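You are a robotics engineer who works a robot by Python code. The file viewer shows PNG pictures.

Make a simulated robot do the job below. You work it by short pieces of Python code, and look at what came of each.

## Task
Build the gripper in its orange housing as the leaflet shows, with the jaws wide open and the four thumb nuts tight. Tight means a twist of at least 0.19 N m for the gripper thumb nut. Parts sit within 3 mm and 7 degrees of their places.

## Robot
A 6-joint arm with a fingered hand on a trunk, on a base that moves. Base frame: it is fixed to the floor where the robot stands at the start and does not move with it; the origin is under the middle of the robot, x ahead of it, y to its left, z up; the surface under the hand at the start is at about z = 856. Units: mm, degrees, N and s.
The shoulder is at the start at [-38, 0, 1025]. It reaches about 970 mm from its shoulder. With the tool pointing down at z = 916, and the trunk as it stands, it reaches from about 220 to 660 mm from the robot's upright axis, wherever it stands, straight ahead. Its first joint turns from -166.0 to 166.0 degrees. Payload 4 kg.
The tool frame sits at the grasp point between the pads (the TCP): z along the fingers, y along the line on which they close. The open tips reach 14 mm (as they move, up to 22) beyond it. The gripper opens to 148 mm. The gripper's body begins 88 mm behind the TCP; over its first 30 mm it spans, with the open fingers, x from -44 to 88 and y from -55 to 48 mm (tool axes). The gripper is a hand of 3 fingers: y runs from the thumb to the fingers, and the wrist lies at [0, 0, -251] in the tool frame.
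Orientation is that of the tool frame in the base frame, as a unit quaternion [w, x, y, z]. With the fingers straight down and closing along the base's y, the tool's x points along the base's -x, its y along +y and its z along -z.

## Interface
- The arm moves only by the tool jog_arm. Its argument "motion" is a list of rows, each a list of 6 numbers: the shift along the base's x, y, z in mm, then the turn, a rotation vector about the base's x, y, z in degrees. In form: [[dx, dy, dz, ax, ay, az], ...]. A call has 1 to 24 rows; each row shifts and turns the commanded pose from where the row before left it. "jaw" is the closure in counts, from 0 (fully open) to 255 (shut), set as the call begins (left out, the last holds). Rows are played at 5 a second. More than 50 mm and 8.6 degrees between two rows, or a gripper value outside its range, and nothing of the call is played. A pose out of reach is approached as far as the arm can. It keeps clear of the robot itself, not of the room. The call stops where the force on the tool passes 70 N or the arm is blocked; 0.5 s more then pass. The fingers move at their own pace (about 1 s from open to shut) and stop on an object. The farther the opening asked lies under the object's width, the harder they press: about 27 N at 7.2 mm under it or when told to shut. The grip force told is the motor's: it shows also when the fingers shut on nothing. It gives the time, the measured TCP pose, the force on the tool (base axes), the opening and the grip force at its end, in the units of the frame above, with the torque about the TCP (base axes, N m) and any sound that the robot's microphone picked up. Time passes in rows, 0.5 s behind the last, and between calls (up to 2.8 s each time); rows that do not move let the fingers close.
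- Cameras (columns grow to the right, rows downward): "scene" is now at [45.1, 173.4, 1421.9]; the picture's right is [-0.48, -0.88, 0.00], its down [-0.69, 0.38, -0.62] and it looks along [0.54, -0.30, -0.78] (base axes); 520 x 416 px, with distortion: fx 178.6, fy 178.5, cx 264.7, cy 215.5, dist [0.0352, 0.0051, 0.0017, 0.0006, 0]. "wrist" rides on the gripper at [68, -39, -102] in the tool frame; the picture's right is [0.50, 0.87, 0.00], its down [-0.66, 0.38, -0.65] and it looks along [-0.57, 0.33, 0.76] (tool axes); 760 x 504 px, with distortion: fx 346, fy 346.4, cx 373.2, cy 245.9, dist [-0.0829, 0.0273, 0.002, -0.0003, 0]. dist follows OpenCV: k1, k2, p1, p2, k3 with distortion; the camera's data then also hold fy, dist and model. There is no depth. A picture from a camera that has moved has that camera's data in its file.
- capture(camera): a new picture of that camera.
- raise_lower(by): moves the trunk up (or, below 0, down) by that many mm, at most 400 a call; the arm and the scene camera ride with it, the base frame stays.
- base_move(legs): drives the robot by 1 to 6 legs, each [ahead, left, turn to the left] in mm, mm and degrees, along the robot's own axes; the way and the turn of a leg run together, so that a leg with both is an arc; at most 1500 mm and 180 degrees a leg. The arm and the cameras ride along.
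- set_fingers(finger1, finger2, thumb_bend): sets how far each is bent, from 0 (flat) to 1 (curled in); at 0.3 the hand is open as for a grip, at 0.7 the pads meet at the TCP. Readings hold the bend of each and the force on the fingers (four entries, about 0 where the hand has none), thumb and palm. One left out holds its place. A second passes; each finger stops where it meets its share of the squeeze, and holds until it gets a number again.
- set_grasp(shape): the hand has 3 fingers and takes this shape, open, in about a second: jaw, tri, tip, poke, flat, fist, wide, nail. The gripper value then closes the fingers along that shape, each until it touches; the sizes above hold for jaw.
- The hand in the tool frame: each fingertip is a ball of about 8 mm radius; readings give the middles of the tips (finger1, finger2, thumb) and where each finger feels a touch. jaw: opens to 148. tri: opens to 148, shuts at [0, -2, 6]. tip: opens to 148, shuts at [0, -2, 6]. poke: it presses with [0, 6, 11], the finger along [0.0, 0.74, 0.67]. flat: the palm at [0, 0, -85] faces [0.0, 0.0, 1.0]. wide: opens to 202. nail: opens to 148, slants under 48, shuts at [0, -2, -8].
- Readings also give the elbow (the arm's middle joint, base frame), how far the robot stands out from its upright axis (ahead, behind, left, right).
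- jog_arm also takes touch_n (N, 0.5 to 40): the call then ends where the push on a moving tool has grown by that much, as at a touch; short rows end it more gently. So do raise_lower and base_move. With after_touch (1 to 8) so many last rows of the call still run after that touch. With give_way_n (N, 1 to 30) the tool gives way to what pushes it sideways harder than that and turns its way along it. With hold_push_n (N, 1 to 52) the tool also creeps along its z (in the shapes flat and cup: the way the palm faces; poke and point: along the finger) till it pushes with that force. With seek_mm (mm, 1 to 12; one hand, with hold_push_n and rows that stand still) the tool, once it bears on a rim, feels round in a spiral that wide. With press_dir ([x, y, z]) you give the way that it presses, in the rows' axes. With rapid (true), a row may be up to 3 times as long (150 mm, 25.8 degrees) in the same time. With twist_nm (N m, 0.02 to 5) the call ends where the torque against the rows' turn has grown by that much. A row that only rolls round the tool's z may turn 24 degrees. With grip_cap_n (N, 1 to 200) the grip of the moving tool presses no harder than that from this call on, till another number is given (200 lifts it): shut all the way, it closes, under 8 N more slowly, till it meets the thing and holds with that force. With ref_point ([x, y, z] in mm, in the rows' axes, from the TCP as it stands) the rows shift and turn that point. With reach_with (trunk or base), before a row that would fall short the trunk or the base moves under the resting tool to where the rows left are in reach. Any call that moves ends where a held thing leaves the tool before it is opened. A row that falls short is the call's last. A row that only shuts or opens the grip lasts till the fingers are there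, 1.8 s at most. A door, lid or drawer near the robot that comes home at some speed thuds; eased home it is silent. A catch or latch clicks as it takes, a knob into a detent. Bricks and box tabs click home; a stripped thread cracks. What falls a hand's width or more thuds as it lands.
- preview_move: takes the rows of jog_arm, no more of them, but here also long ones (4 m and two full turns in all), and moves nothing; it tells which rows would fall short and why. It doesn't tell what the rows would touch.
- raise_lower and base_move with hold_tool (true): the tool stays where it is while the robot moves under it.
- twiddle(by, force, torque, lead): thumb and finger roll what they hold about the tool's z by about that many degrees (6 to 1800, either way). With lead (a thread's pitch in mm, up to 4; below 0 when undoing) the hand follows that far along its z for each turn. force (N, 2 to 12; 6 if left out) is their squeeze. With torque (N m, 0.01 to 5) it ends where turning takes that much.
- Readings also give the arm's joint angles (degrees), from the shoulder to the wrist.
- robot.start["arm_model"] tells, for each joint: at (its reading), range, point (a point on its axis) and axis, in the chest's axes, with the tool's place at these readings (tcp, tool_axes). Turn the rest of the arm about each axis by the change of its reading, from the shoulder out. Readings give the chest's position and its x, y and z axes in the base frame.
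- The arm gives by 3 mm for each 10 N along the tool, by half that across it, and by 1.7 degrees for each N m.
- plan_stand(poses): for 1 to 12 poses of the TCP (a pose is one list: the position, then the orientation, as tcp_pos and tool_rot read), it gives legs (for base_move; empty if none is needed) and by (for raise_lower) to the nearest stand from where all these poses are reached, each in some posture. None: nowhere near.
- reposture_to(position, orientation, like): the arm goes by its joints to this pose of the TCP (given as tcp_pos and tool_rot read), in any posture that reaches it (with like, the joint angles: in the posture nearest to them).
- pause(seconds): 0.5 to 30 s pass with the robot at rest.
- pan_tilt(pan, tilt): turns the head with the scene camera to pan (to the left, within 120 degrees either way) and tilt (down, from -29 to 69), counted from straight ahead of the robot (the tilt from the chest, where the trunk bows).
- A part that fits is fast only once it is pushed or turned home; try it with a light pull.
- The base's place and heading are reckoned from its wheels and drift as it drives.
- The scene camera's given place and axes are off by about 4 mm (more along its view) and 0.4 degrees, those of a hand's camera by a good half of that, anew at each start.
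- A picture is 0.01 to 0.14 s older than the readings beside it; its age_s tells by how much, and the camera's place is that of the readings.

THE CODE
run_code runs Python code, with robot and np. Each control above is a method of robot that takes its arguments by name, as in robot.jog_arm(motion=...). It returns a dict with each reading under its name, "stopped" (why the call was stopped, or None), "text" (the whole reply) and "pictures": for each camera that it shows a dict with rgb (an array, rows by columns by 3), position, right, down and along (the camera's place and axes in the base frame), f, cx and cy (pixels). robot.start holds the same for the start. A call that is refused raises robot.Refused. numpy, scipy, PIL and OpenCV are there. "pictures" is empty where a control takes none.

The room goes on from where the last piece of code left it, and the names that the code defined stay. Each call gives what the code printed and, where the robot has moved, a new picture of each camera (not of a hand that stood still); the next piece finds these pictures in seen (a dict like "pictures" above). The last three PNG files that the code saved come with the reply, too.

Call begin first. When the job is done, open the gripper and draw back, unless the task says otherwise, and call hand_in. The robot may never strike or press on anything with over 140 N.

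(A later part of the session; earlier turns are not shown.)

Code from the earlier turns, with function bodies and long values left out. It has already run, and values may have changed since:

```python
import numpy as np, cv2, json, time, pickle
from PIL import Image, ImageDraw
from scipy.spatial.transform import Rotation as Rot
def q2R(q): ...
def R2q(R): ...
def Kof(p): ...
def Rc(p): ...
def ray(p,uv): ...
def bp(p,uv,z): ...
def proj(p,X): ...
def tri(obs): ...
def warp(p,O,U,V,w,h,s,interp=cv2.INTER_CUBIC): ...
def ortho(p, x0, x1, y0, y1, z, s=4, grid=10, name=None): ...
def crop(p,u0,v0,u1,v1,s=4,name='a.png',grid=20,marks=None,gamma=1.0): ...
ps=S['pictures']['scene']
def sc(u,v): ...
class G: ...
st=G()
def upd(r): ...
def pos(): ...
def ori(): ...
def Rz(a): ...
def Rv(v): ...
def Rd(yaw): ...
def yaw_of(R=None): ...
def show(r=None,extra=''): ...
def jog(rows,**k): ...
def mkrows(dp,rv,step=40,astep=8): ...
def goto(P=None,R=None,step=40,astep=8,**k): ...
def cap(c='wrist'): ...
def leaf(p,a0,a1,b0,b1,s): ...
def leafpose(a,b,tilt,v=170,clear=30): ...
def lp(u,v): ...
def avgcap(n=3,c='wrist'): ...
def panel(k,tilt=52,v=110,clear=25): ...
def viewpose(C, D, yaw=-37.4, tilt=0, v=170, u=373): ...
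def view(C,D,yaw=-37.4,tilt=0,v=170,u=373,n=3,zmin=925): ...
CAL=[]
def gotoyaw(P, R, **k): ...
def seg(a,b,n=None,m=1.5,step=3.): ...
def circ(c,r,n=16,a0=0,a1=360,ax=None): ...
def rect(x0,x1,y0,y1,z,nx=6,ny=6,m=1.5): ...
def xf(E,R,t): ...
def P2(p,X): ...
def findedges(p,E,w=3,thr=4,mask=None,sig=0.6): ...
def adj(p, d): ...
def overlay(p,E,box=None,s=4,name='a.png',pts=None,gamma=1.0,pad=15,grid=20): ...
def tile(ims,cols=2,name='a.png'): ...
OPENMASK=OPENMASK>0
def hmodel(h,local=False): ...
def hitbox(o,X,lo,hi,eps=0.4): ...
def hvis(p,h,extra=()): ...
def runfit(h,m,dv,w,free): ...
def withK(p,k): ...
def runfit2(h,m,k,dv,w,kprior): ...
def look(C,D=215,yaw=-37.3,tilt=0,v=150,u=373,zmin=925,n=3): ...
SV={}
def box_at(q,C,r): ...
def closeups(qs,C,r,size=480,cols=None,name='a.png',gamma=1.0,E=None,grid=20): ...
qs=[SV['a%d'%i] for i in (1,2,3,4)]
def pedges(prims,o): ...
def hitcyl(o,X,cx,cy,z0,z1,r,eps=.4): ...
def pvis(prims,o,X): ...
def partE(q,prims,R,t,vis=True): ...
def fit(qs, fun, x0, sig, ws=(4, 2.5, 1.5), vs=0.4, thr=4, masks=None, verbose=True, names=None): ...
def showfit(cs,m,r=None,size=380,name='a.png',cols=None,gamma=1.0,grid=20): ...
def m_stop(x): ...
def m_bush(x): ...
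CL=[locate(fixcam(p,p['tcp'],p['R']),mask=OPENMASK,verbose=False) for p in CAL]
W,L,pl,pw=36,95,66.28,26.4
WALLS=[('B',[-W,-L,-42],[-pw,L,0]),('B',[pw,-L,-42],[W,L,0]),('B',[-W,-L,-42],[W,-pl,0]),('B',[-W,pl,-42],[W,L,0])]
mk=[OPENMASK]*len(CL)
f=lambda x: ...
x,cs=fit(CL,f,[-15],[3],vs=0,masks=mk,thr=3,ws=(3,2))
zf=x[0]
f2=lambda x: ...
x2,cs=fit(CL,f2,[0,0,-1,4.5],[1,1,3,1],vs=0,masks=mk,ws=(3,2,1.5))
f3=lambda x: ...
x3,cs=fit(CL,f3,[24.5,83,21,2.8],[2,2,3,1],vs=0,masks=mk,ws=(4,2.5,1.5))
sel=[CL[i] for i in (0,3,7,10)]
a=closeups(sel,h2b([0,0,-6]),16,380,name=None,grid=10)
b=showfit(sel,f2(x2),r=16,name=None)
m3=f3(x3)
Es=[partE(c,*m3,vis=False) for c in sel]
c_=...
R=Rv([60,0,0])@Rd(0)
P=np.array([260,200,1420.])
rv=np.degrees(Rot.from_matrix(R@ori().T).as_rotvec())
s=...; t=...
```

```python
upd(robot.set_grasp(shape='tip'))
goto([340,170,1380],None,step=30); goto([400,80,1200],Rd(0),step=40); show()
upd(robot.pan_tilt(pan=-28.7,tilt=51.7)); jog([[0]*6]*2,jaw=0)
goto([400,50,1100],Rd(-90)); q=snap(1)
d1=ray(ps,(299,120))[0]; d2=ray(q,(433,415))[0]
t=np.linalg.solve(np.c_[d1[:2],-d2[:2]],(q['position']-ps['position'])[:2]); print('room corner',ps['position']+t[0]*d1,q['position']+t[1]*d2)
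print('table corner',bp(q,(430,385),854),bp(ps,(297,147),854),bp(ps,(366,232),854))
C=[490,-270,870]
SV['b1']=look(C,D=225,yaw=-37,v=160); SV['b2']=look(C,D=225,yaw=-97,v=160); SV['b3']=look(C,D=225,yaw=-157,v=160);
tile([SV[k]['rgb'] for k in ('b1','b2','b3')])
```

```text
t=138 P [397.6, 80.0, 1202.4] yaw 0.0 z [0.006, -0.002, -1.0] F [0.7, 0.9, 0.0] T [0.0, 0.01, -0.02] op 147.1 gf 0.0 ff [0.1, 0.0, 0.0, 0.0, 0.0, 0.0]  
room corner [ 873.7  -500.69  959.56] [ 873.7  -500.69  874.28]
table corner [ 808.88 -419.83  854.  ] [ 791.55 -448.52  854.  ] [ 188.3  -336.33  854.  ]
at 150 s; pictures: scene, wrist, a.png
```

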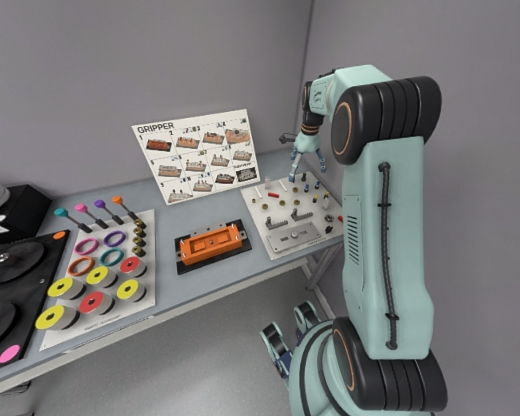

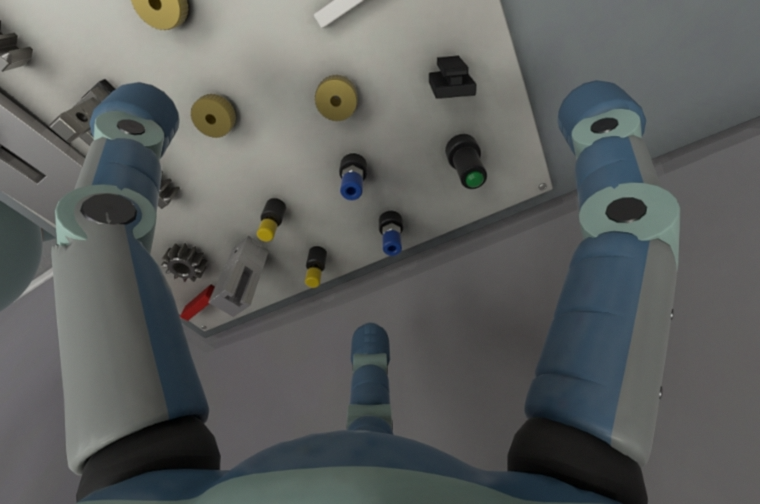

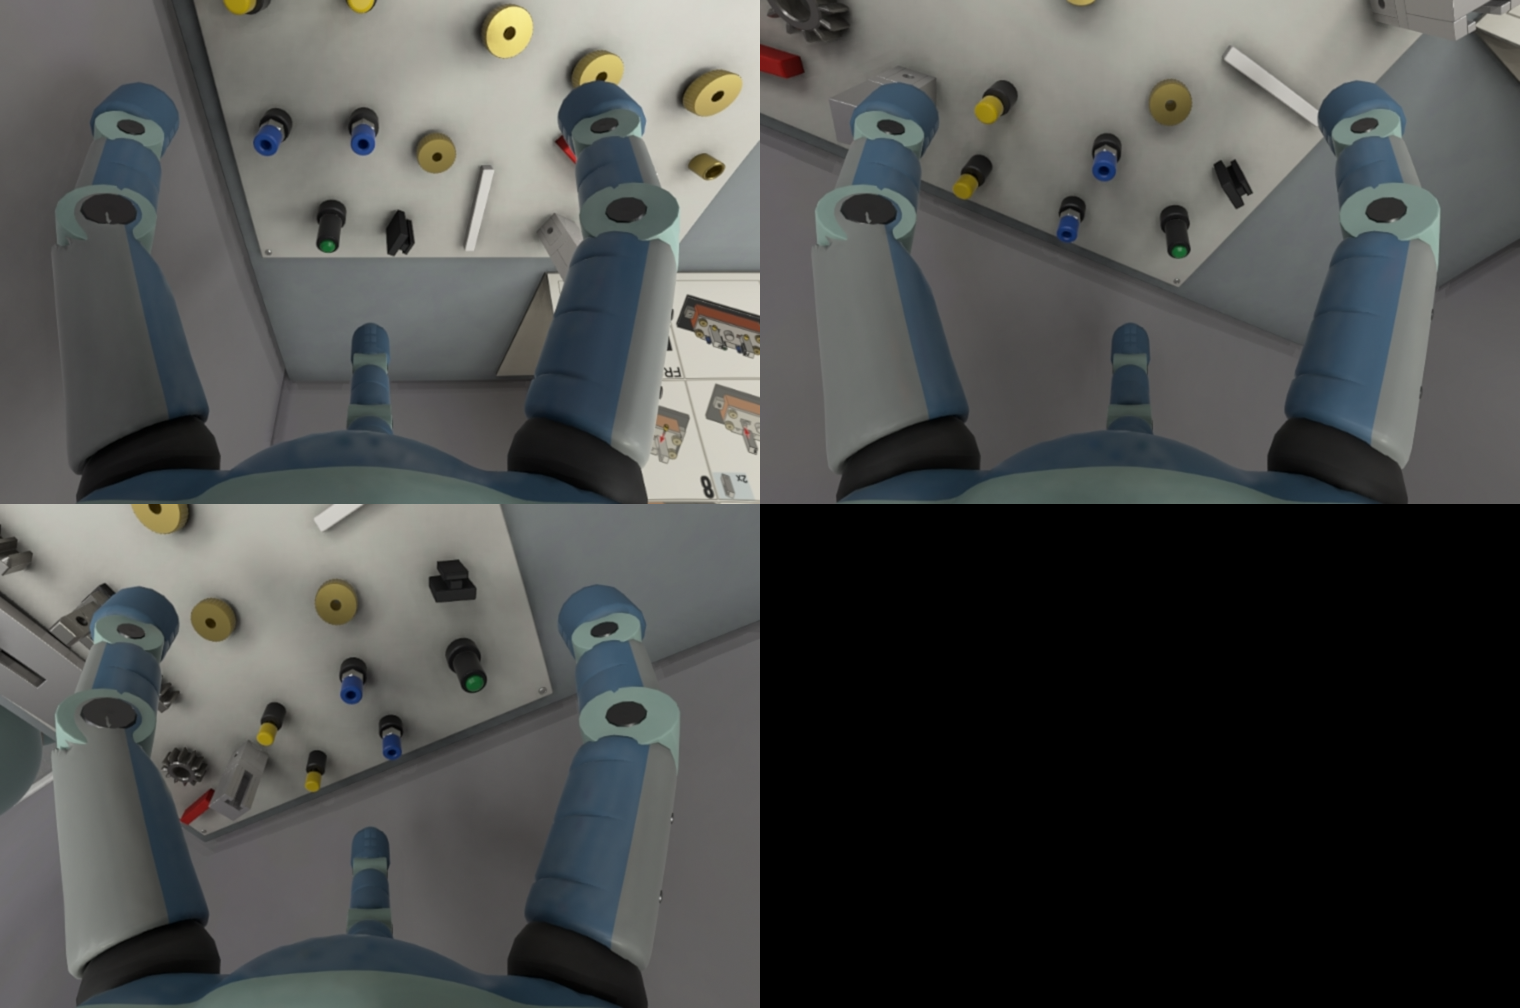

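```python
qw=q
goto([300,-200,1100],Rd(-150)); jog([[0]*6]); q2=snap(3)
tile([crop(SV['b1'],230,330,350,470,4,None,gamma=.7),crop(qw,380,330,500,470,4,None,gamma=.7),crop(ps,280,240,400,380,4,None,gamma=.7)],3,'a.png')
crop(q2,150,0,650,350,2.5,'b.png',gamma=.7)
```

```text
at 152 s; pictures: scene, wrist, a.png, b.png
```

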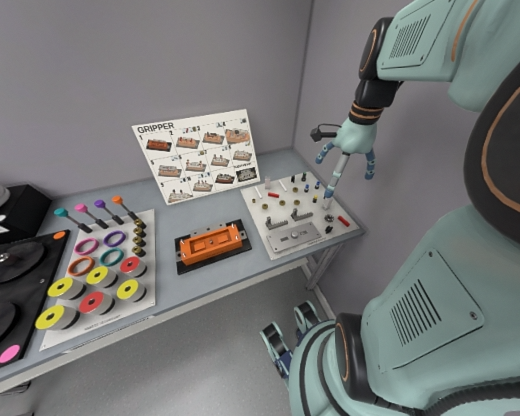

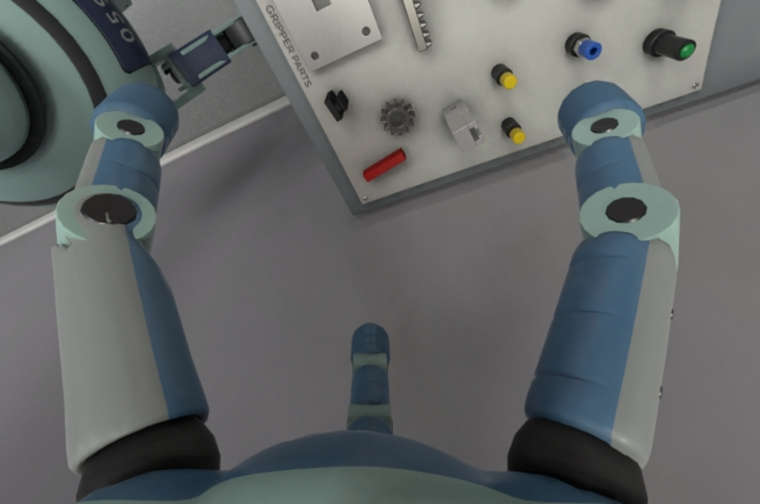

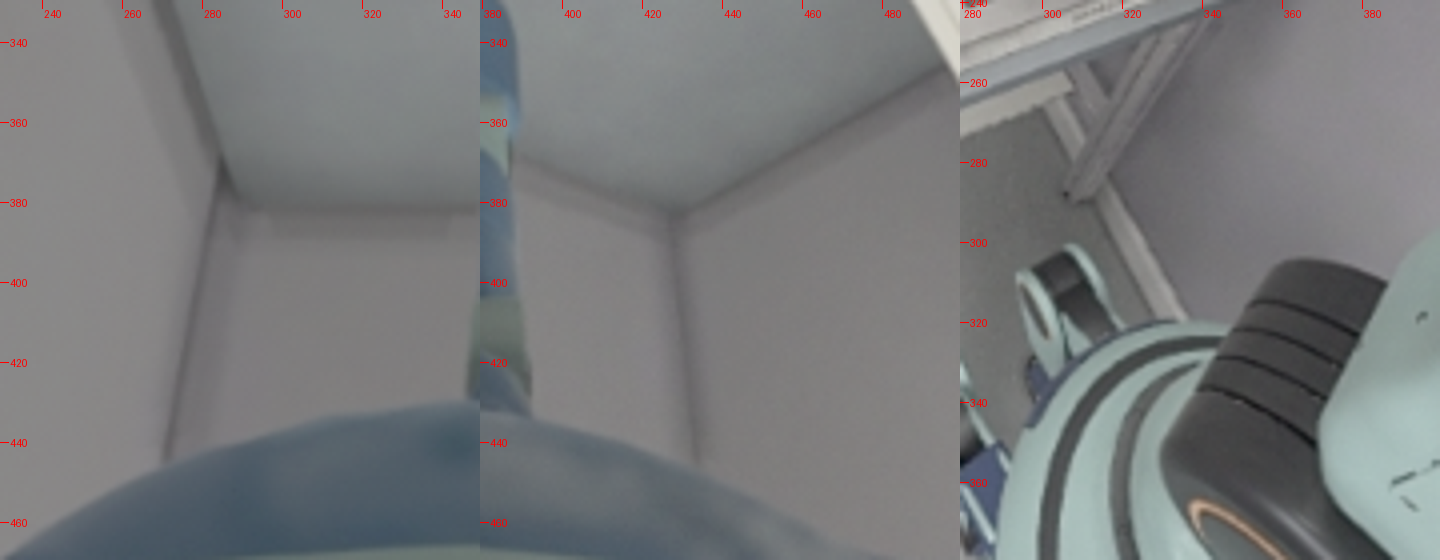

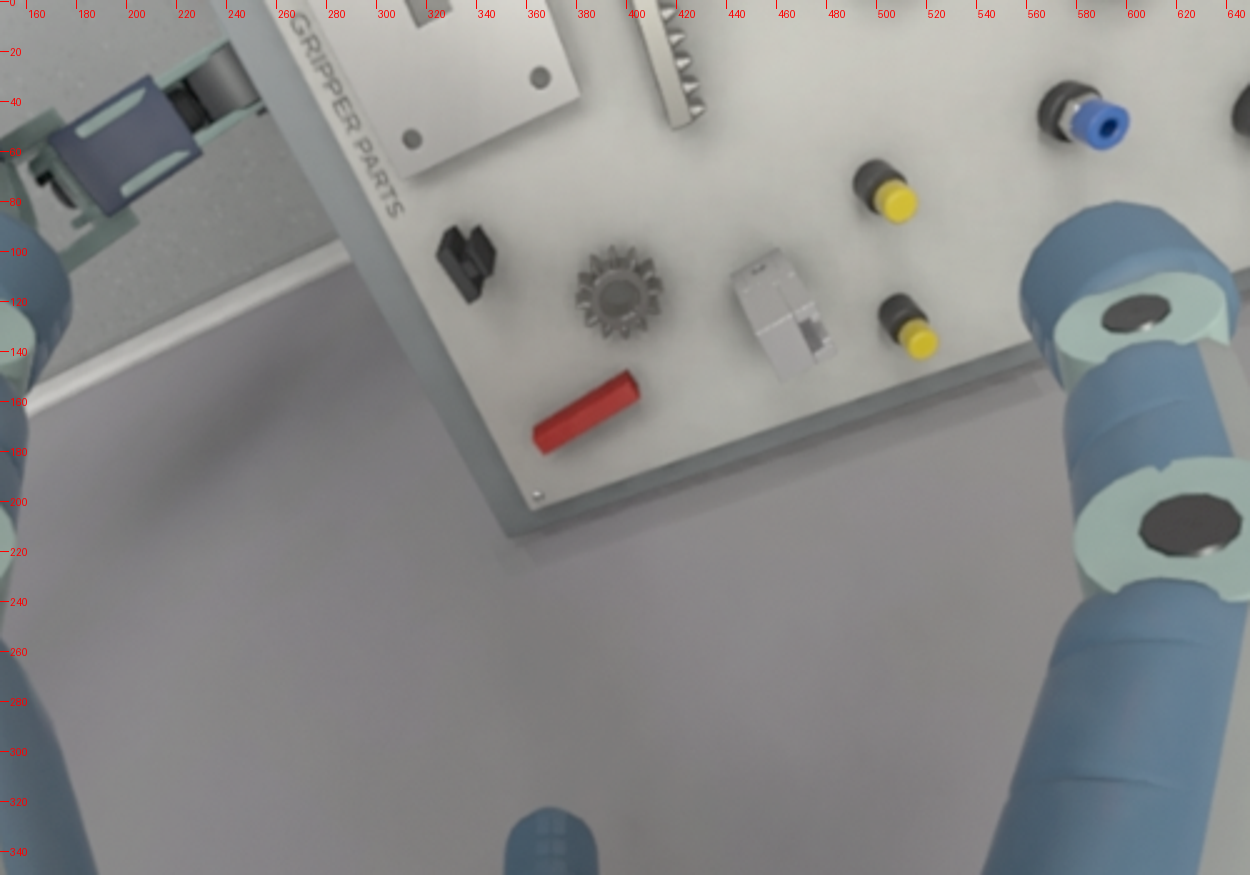

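```python
def vline(obs):
    A=[];b=[]
    for p,uv in obs:
        d=ray(p,uv)[0][:2]; d/=np.linalg.norm(d); n=np.array([-d[1],d[0]]); A.append(n); b.append(n@p['position'][:2])
    x=np.linalg.lstsq(np.array(A),np.array(b),rcond=None)[0]; return x,np.array(A)@x-b
x,e=vline([(SV['b1'],(277,410)),(SV['b1'],(271,440)),(qw,(429,400)),(qw,(432.5,435)),(ps,(299,120))]); print(x,e,b2h([*x,854]))
for uv in [(160,158),(284,96),(0,236)]: print('skirt bottom',b2h(bp(q2,uv,0)))
for uv in [(161,166),(290,103.5)]: print('skirt top',b2h(bp(q2,uv,80)),b2h(bp(q2,uv,100)))
for uv in [(353,214.5),(560,143)]: print('table edge',b2h(bp(q2,uv,855)))
print('sheet',b2h(bp(q2,(362,203),857)))
print(b2h(bp(ps,(327,317),0)),b2h(bp(ps,(300,267),0)))
```

```text
[ 808.29 -433.86] [-2.46 -2.1  -3.62 -2.7  10.56] [ 482.86 -561.76  -48.69]
skirt bottom [-1002.64  -551.37  -902.69]
skirt bottom [-435.98 -546.47 -902.69]
skirt bottom [-2020.13  -542.24  -902.69]
skirt top [-957.69 -562.38 -822.69] [-941.01 -558.11 -802.69]
skirt top [-402.98 -559.85 -822.69] [-396.16 -555.63 -802.69]
table edge [-137.32 -544.76  -47.69]
table edge [ 110.84 -543.    -47.69]
sheet [-119.62 -532.25  -45.69]
[-295.09 -541.53 -902.69] [  85.85 -540.19 -902.69]
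at 152 s; pictures: none, as the robot has not moved
```

```python
lib8=r'''
ZS=857.3
FD=np.array([[.866,.5,0],[-.866,.5,0],[0,-1.,0]])
def line_sph(a,b,r0,r1,n):
    t=np.linspace(0,1,n)[:,None]; return np.c_[np.array(a,float)*(1-t)+np.array(b,float)*t,r0*(1-t)+r1*t]
def hand(op,body=True):
    # spheres (x,y,z,r) in the tool frame, shape tip, at an opening
    S=[]; d=op/2-9.; Z=np.array([0,0,1.])
    for e in FD:
        f=lambda r,z:e*r+Z*z
        k=max(0,d)
        tip=f(19.3+d,7); j2=f(31+d*.88,-11); j1=f(53+d*.55,-39); j0=f(42,-92)
        S+=[line_sph(tip,f(27+d*.92,-3.5),10.3,10.5,4),line_sph(j2,j1,10.5,11.5,8),line_sph(j1,j0,12.5,13,9)]
    if body:
        S.append(np.array([[0,0,-125,50],[0,0,-170,48],[0,0,-210,55],[0,0,-251,72]]))
        S.append(line_sph([50,-29,-125],[76,-44,-112],14,22,3)); S.append(np.array([[76+9,-44+16,-112,18],[76-9,-44-16,-112,18]]))
    return np.vstack(S)
def wallgap(P,R,op):
    S=hand(op); X=b2h(S[:,:3]@R.T+P); return float((X[:,1]-S[:,3]+560).min())
OB={}
def sdist(X,prims,R,t):
    Y=(X-np.array(t,float))@R; out=np.full(len(X),1e9)
    for p in prims:
        if p[0] in 'bB':
            lo,hi=np.array(p[1],float),np.array(p[2],float); q=np.abs(Y-(lo+hi)/2)-(hi-lo)/2
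        elif p[0] in 'cC':
            q=np.c_[np.hypot(Y[:,0]-p[1],Y[:,1]-p[2])-p[5],np.abs(Y[:,2]-(p[3]+p[4])/2)-(p[4]-p[3])/2]
        else: continue
        out=np.minimum(out,np.linalg.norm(np.maximum(q,0),axis=1)+np.minimum(q.max(1),0))
    return out
def clear(P,R,op,skip=(),top=3):
    S=hand(op); X=S[:,:3]@R.T+np.array(P,float); o={'wall':wallgap(P,R,op),'sheet':float((X[:,2]-S[:,3]).min()-ZS)}
    for k,m in OB.items():
        if k not in skip: o[k]=float((sdist(X,*m)-S[:,3]).min())
    return [(k,round(v,1)) for k,v in sorted(o.items(),key=lambda a:a[1]) if k not in skip][:top]
def look(C,D=215,yaw=-37.3,tilt=0,v=150,u=373,zmin=930,n=3):
    P,R=viewpose(C,D,yaw,tilt,v,u)
    zm=(P+TIPS@R.T)[:,2].min()-10
    if zm<zmin: P,R=viewpose(C,D+(zmin-zm)*1.15,yaw,tilt,v,u)
    g=min(wallgap(P,Rz(a)@R,st.r['opening']) for a in range(0,360,20))
    if g<12: P=P+RH[:,1]*(12-g)
    r=gotoyaw(P,R); r=jog([[0]*6])
    if r['stopped'] or np.linalg.norm(pos()-P)>5: show(extra='LOOK OFF %s'%P)
    return snap(n)
'''
open('lib8.py','w').write(lib8); exec(lib8)
C=[310,-255,865]
for k,y in (('c1',-157),('c2',-97),('c3',-37),('c4',20)): SV[k]=look(C,D=220,yaw=y,v=140)
C=[360,-95,865]
for k,y in (('d1',20),('d2',-37),('d3',-127),('d4',-200)): SV[k]=look(C,D=225,yaw=y,v=150)
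pickle.dump({k:{a:b for a,b in q.items() if a!='_g'} for k,q in SV.items()},open('sv.pkl','wb'))
qc=[SV['c%d'%i] for i in (1,2,3,4)]; qd=[SV['d%d'%i] for i in (1,2,3,4)]
tile(closeups(qc,[300,-256,865],28,380,name=None,gamma=.7)+closeups(qc,[256,-213,870],25,380,name=None,gamma=.6)+closeups(qc,[355,-287,882],40,380,name=None),4,'a.png')
closeups(qd,[378,-52,870],55,700,2,'b.png',gamma=.8)
```

```text
at 171 s; pictures: scene, wrist, a.png, b.png
```

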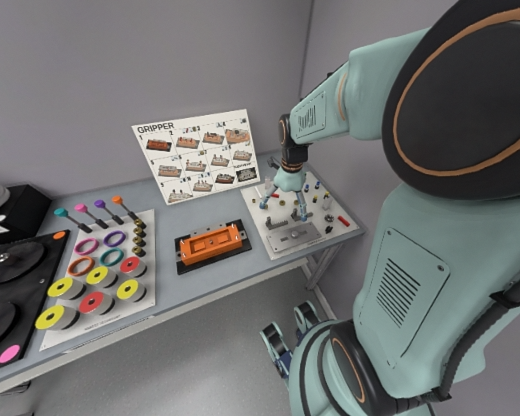

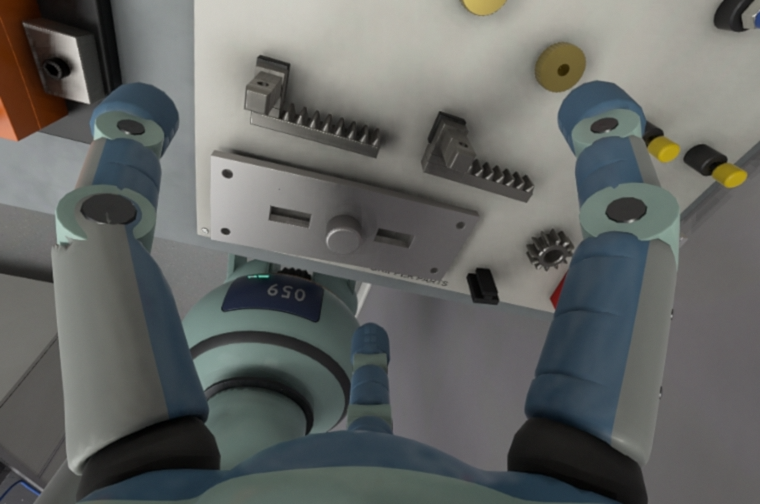

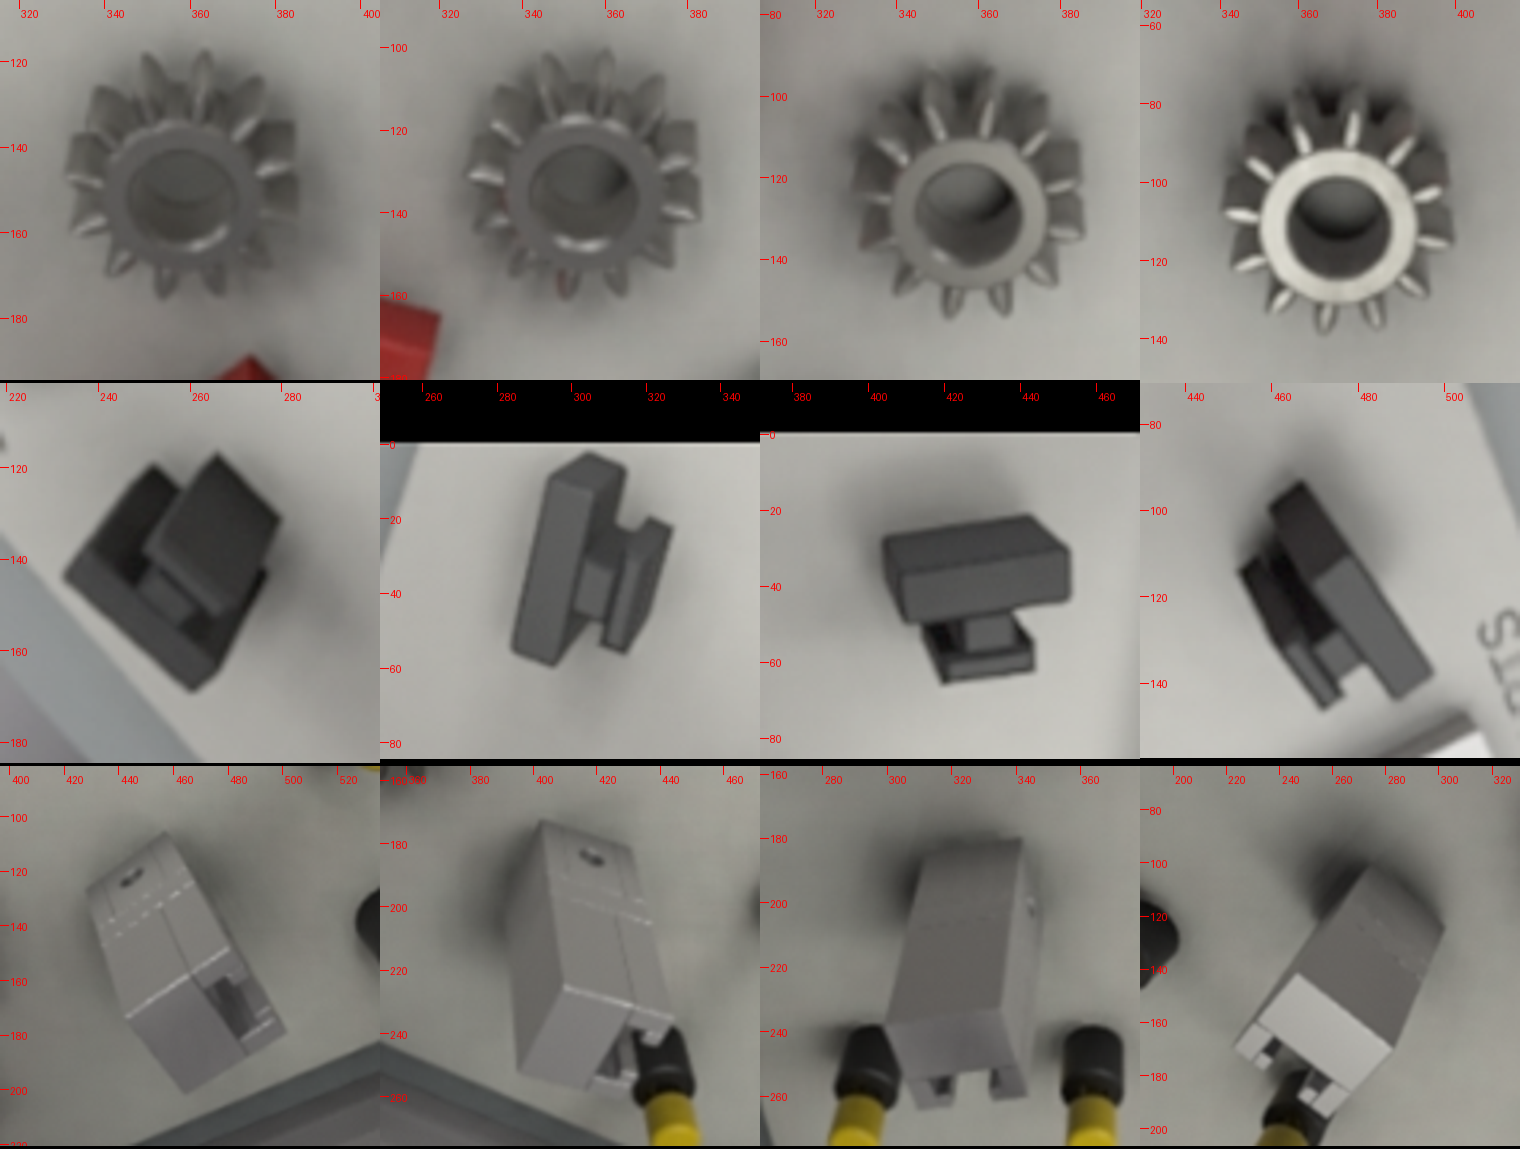

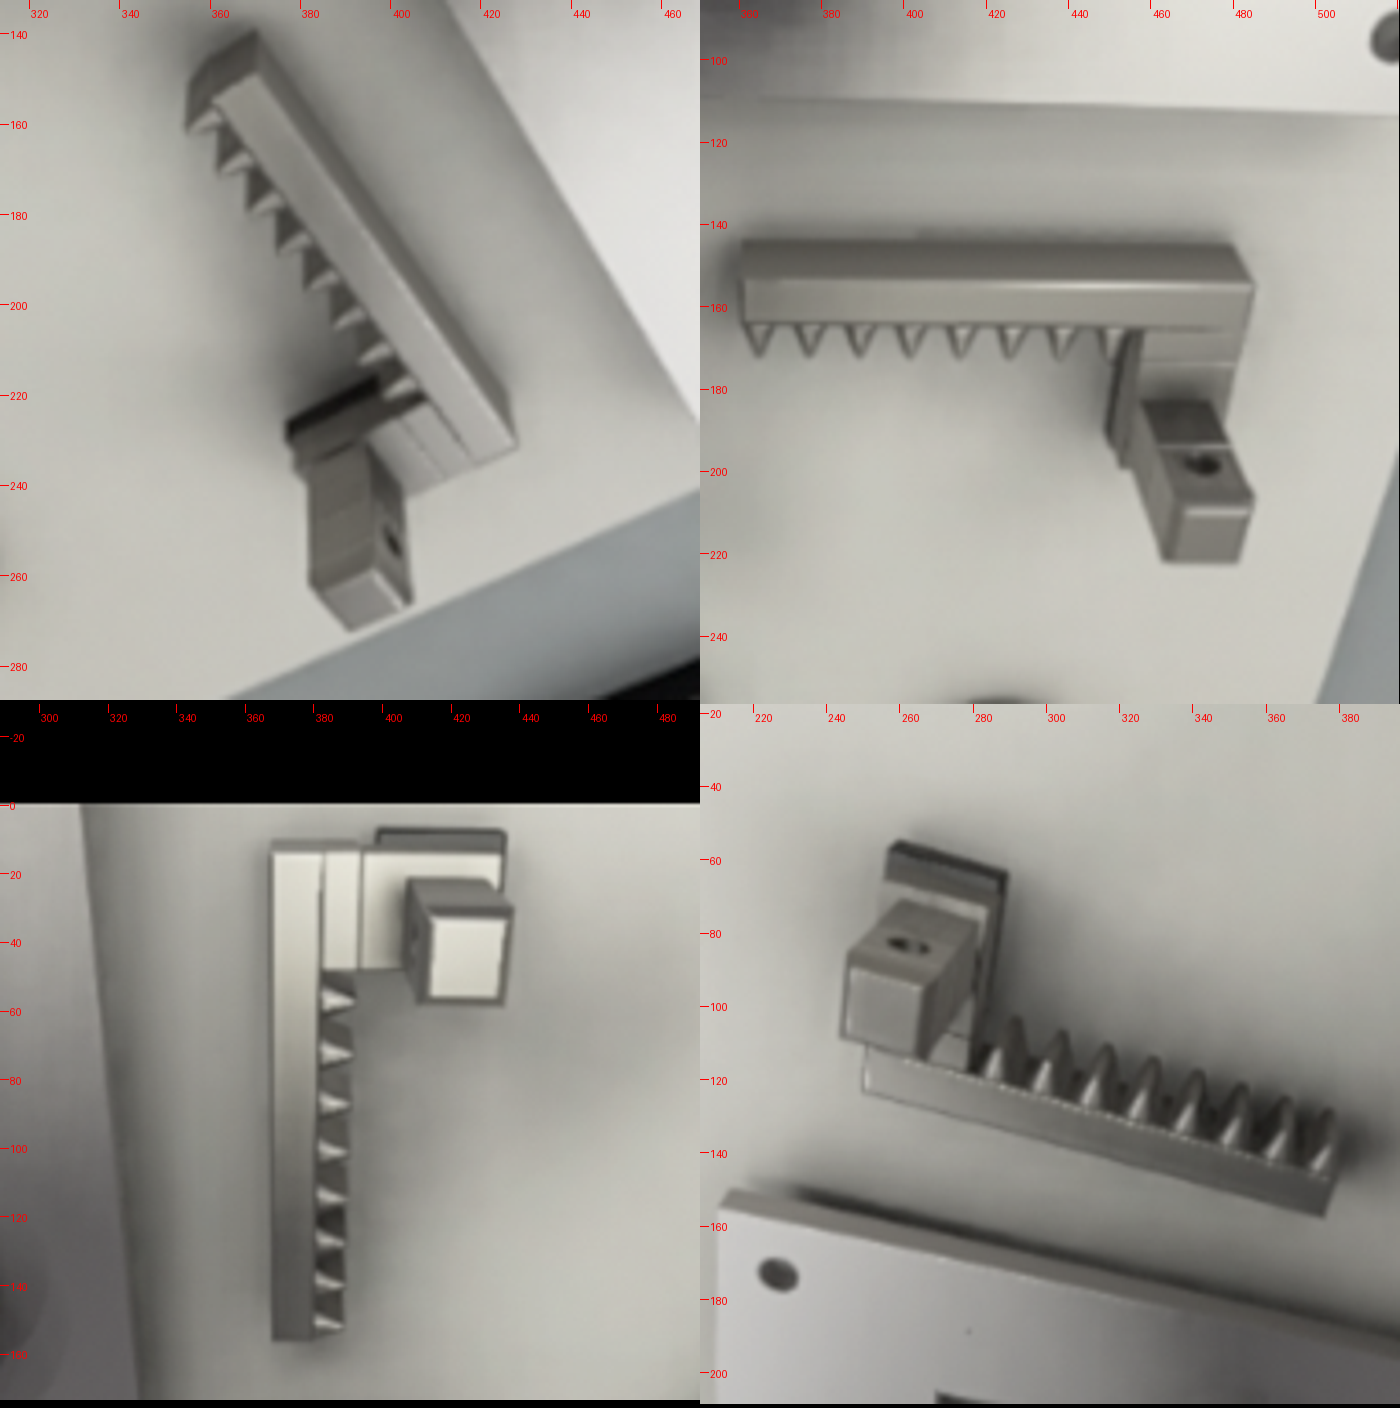

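```python
def T(qs,uvs,nm=''):
    x,e=tri([(q,u) for q,u in zip(qs,uvs) if u is not None]); print(nm,x,'h',b2h(x),'z',round(x[2]-ZS,1),np.round(e,1)); return x
pt=T(qd,[(393,266),(473,216),(425,44),(255,103)],'post top')
T(qd,[(428,231),(484.5,154.5),(368,14),(250,123)],'bar corner post end')
T(qd,[(370,149),(361,153.5),(368,156),(376.5,157)],'bar corner far end')
T(qd,[(400.5,253),(473,198.5),(409,40),None],'hole near')
T(qd,[None,(454.5,199),(434,49),(285,77.5)],'bridge corner')
T(qc,[(358.5,151.5),(354.5,136.5),(357.5,129),(370.5,111)],'pinion top')
T(qc,[(260,168.5),(284,56.5),(409.5,36),(457+14,122)],'pad B')
T(qc,[(443,173),(410,226),(299.5,238),(283,170)],'jawB top corner back-left')
T(qc,[(464,201),(395,252),(334.5,233),(247,143)],'jawB top corner back-right')
T(qc,[(501,179),None,(343,259),(224,170)],'jawB top corner front-right')
qb=[SV['b%d'%i] for i in (1,2,3)]
T(qb,[(363,144),(344,170),(351,190)],'fitting1 top'); T(qb,[(266,146),(307,234),(392,247)],'fitting2 top'); T(qb,[(327,245),(419,252),(475,179)],'sensor top')
T(qb,[None,(226,111),(266,233)],'pin1 top'); T(qb,[None,(205,189),(312,281)],'pin2 top'); T(qb,[(437,156),(411,105),(335,101)],'nut4')
T(qb,[(509,33),None,(211,119)],'nut3')
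tile(closeups(qb,[472,-277,875],25,380,name=None,gamma=.8)+closeups(qb[:1],[541,-310,878],28,380,name=None,gamma=.8)+closeups(qb[1:],[404,-267,875],25,380,name=None,gamma=.8)+closeups(qb[1:],[541,-310,878],28,380,name=None,gamma=.8)+closeups(qb,[555,-262,870],25,380,name=None,gamma=.6)+closeups(qb[:1],[498,-232,862],20,380,name=None),4)
```

```text
post top [392.78 -33.94 901.7 ] h [  19.69 -218.17   -0.99] z 44.4 [0.6 1.  1.1 1.5]
bar corner post end [368.33 -21.99 871.63] h [  -6.09 -209.44  -31.06] z 14.3 [0.1 0.5 1.1 0.6]
bar corner far end [358.59 -99.29 871.96] h [  -5.88 -287.35  -30.73] z 14.7 [0.5 1.1 0.7 1.1]
hole near [386.79 -32.84 891.71] h [  13.61 -217.85  -10.98] z 34.4 [0.2 0.6 0.5]
bridge corner [399.08 -41.51 873.78] h [  26.91 -224.87  -28.9 ] z 16.5 [2.4 3.5 2.3]
pinion top [ 300.82 -253.57  871.05] h [ -43.48 -447.74  -31.63] z 13.8 [0.9 0.3 0.5 0.4]
pad B [ 254.68 -220.53  889.43] h [ -93.45 -420.87  -13.26] z 32.1 [1.1 3.1 7.1 9. ]
jawB top corner back-left [ 341.45 -277.05  917.1 ] h [  -0.18 -465.84   14.41] z 59.8 [11.3  9.1 26.4 10.9]
jawB top corner back-right [ 342.13 -285.21  920.05] h [   1.54 -473.86   17.36] z 62.7 [ 7.2  6.7 24.1 16.9]
jawB top corner front-right [ 364.32 -283.5   917.61] h [  23.33 -469.33   14.93] z 60.3 [11.6 20.6 16.5]
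fitting1 top [ 472.4  -273.05  891.34] h [ 129.19 -445.16  -11.34] z 34.0 [0.5 0.7 0.4]
fitting2 top [ 465.77 -327.13  891.87] h [ 129.52 -499.64  -10.82] z 34.6 [0.5 1.  0.6]
sensor top [ 538.61 -307.45  897.99] h [ 199.25 -470.82   -4.69] z 40.7 [1.4 1.  0.8]
pin1 top [ 402.11 -265.03  889.41] h [  58.45 -446.18  -13.28] z 32.1 [0.1 0. ]
pin2 top [ 397.54 -316.99  893.24] h [  60.55 -498.3    -9.45] z 35.9 [0.5 0.4]
nut4 [ 495.25 -229.18  872.32] h [ 146.25 -398.73  -30.37] z 15.0 [0.7 0.8 0.1]
nut3 [ 428.76 -190.89  872.24] h [  75.42 -369.24  -30.45] z 14.9 [0.2 0.2]
at 171 s; pictures: a.png
```

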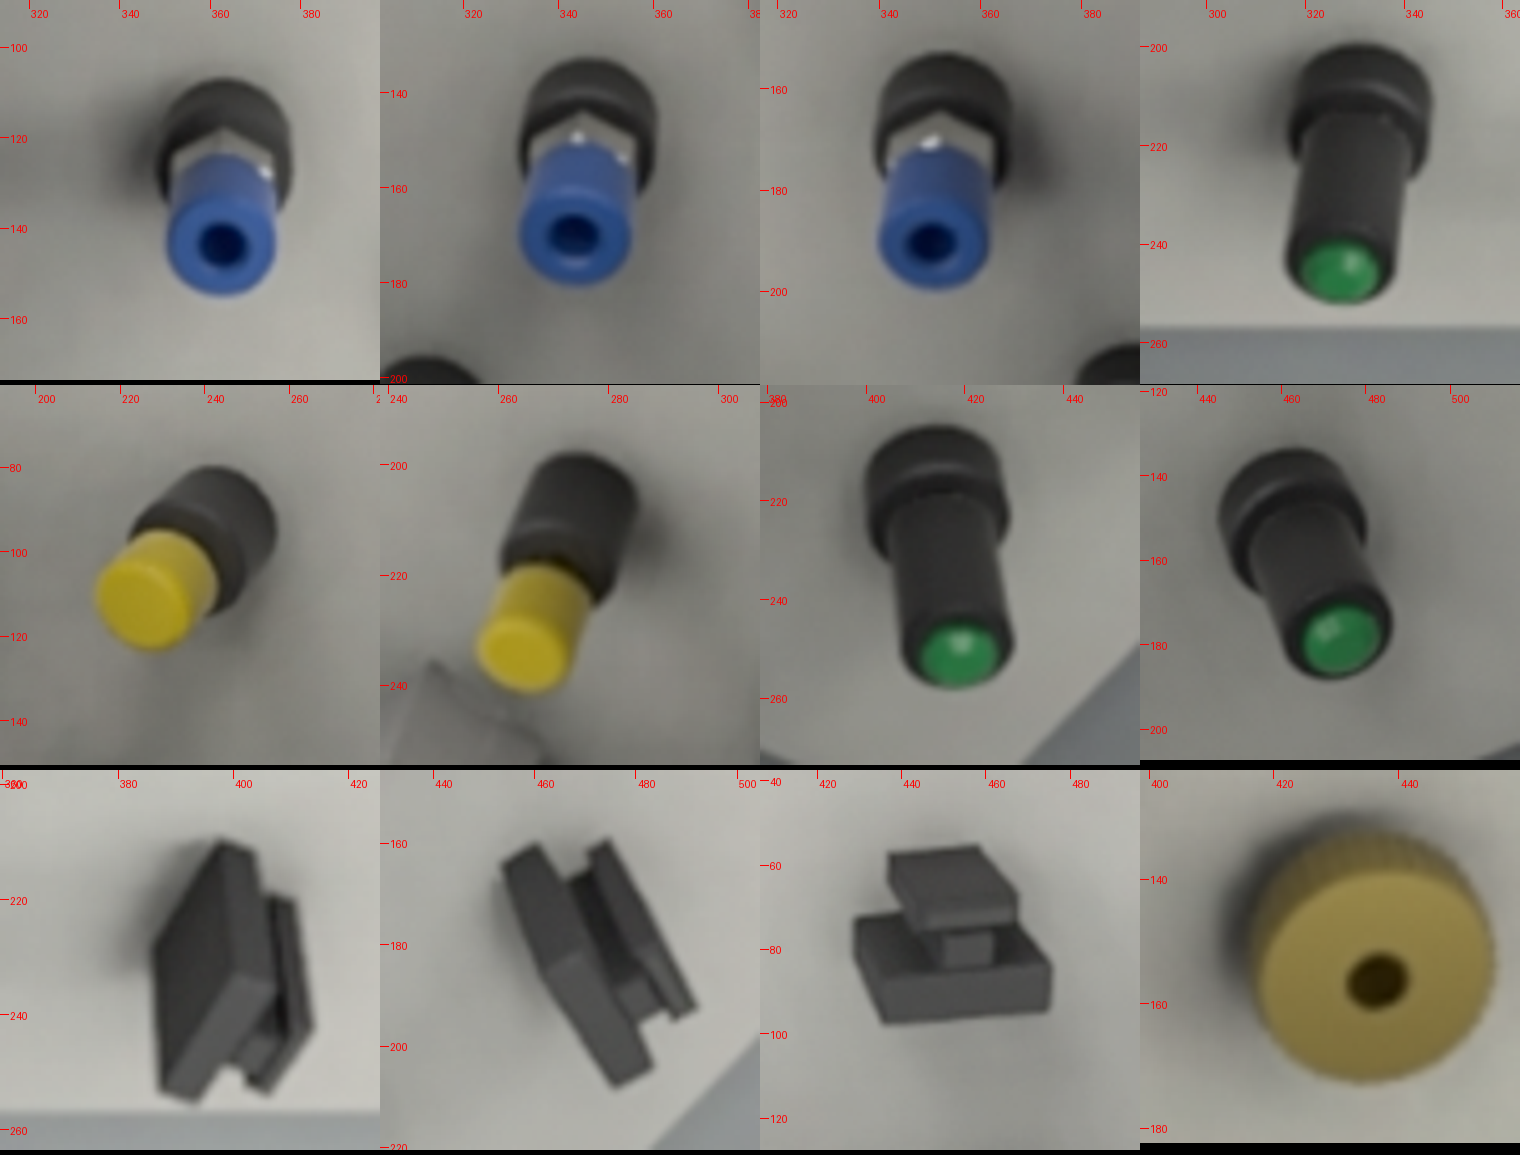

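```python
def m_rack(x):
    xb0,xb1,y0,y1,hb,yb,xe,px,py,hp=x[4:14]
    return [('b',[xb0,y0,0],[xb1,y1,hb],(2,14,2)),('b',[xb1,yb,6],[xe,y1,hb],(5,3,0)),('b',[-px,-py,hb],[px,py,hp],(3,3,8))],Rz(x[3]),x[:3]
xr1,c1=fit(qd,m_rack,[392.8,-33.9,ZS,TH,-25.8,-18.1,-69.3,8.5,14.5,-8,8,6.3,6.3,44],[2,2,.3,2,1,1,1,1,1,1,1,1,1,1],ws=(3,2,1.5))
x0=xr1.copy(); x0[:2]=[377.5,-142]
xr2,c2=fit(qd,m_rack,x0,[4,4,.3,2]+[0]*10,ws=(8,5,3,1.5))
def m_jaw(x):
    a,b,hh,xs,ws_=x[4:9]
    return [('b',[-a,-b,0],[a,b,hh],(5,5,10))],Rz(x[3]),x[:3]
xjB,c3=fit(qc,m_jaw,[353.5,-284,ZS,0,12,11,60,0,0],[4,4,.3,8,2,2,3,0,0],ws=(8,5,3,1.5))
xjA,c4=fit(qs,m_jaw,[580,-130,ZS,-30,*xjB[4:]],[4,4,.3,8,1,1,1,0,0],ws=(8,5,3,1.5))
tile(showfit(c1,m_rack(xr1),name=None)+showfit(c2,m_rack(xr2),name=None)+showfit(c3,m_jaw(xjB),name=None)+showfit(c4,m_jaw(xjA),name=None),4)
```

```text
fit  [392.9  -33.73 857.5   -7.25 -26.21 -18.84 -69.71   8.99  14.17  -8.07   7.74   5.93   5.86  42.24] +- [0.22 0.21 0.26 0.06 0.08 0.07 0.14 0.07 0.17 0.11 0.12 0.04 0.03 0.21] n=355 in=284 med=0.18
  fit  [ 378.88 -143.11  857.62   -7.21  -26.21  -18.84  -69.71    8.99   14.17   -8.07    7.74    5.93    5.86   42.24] +- [0.21 0.22 0.21 0.07 0.   0.   0.   0.   0.   0.   0.   0.   0.   0.  ] n=312 in=235 med=0.17
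  fit  [ 353.04 -281.46  857.14    3.02   10.92   10.83   60.26    0.      0.  ] +- [0.24 0.22 0.27 0.15 0.04 0.04 0.21 0.   0.  ] n=191 in=158 med=0.15
  fit  [ 577.05 -131.48  857.09  -31.29   10.93   10.92   59.84    0.      0.  ] +- [0.22 0.22 0.26 0.16 0.03 0.04 0.18 0.   0.  ] n=174 in=149 med=0.18
at 171 s; pictures: a.png
```

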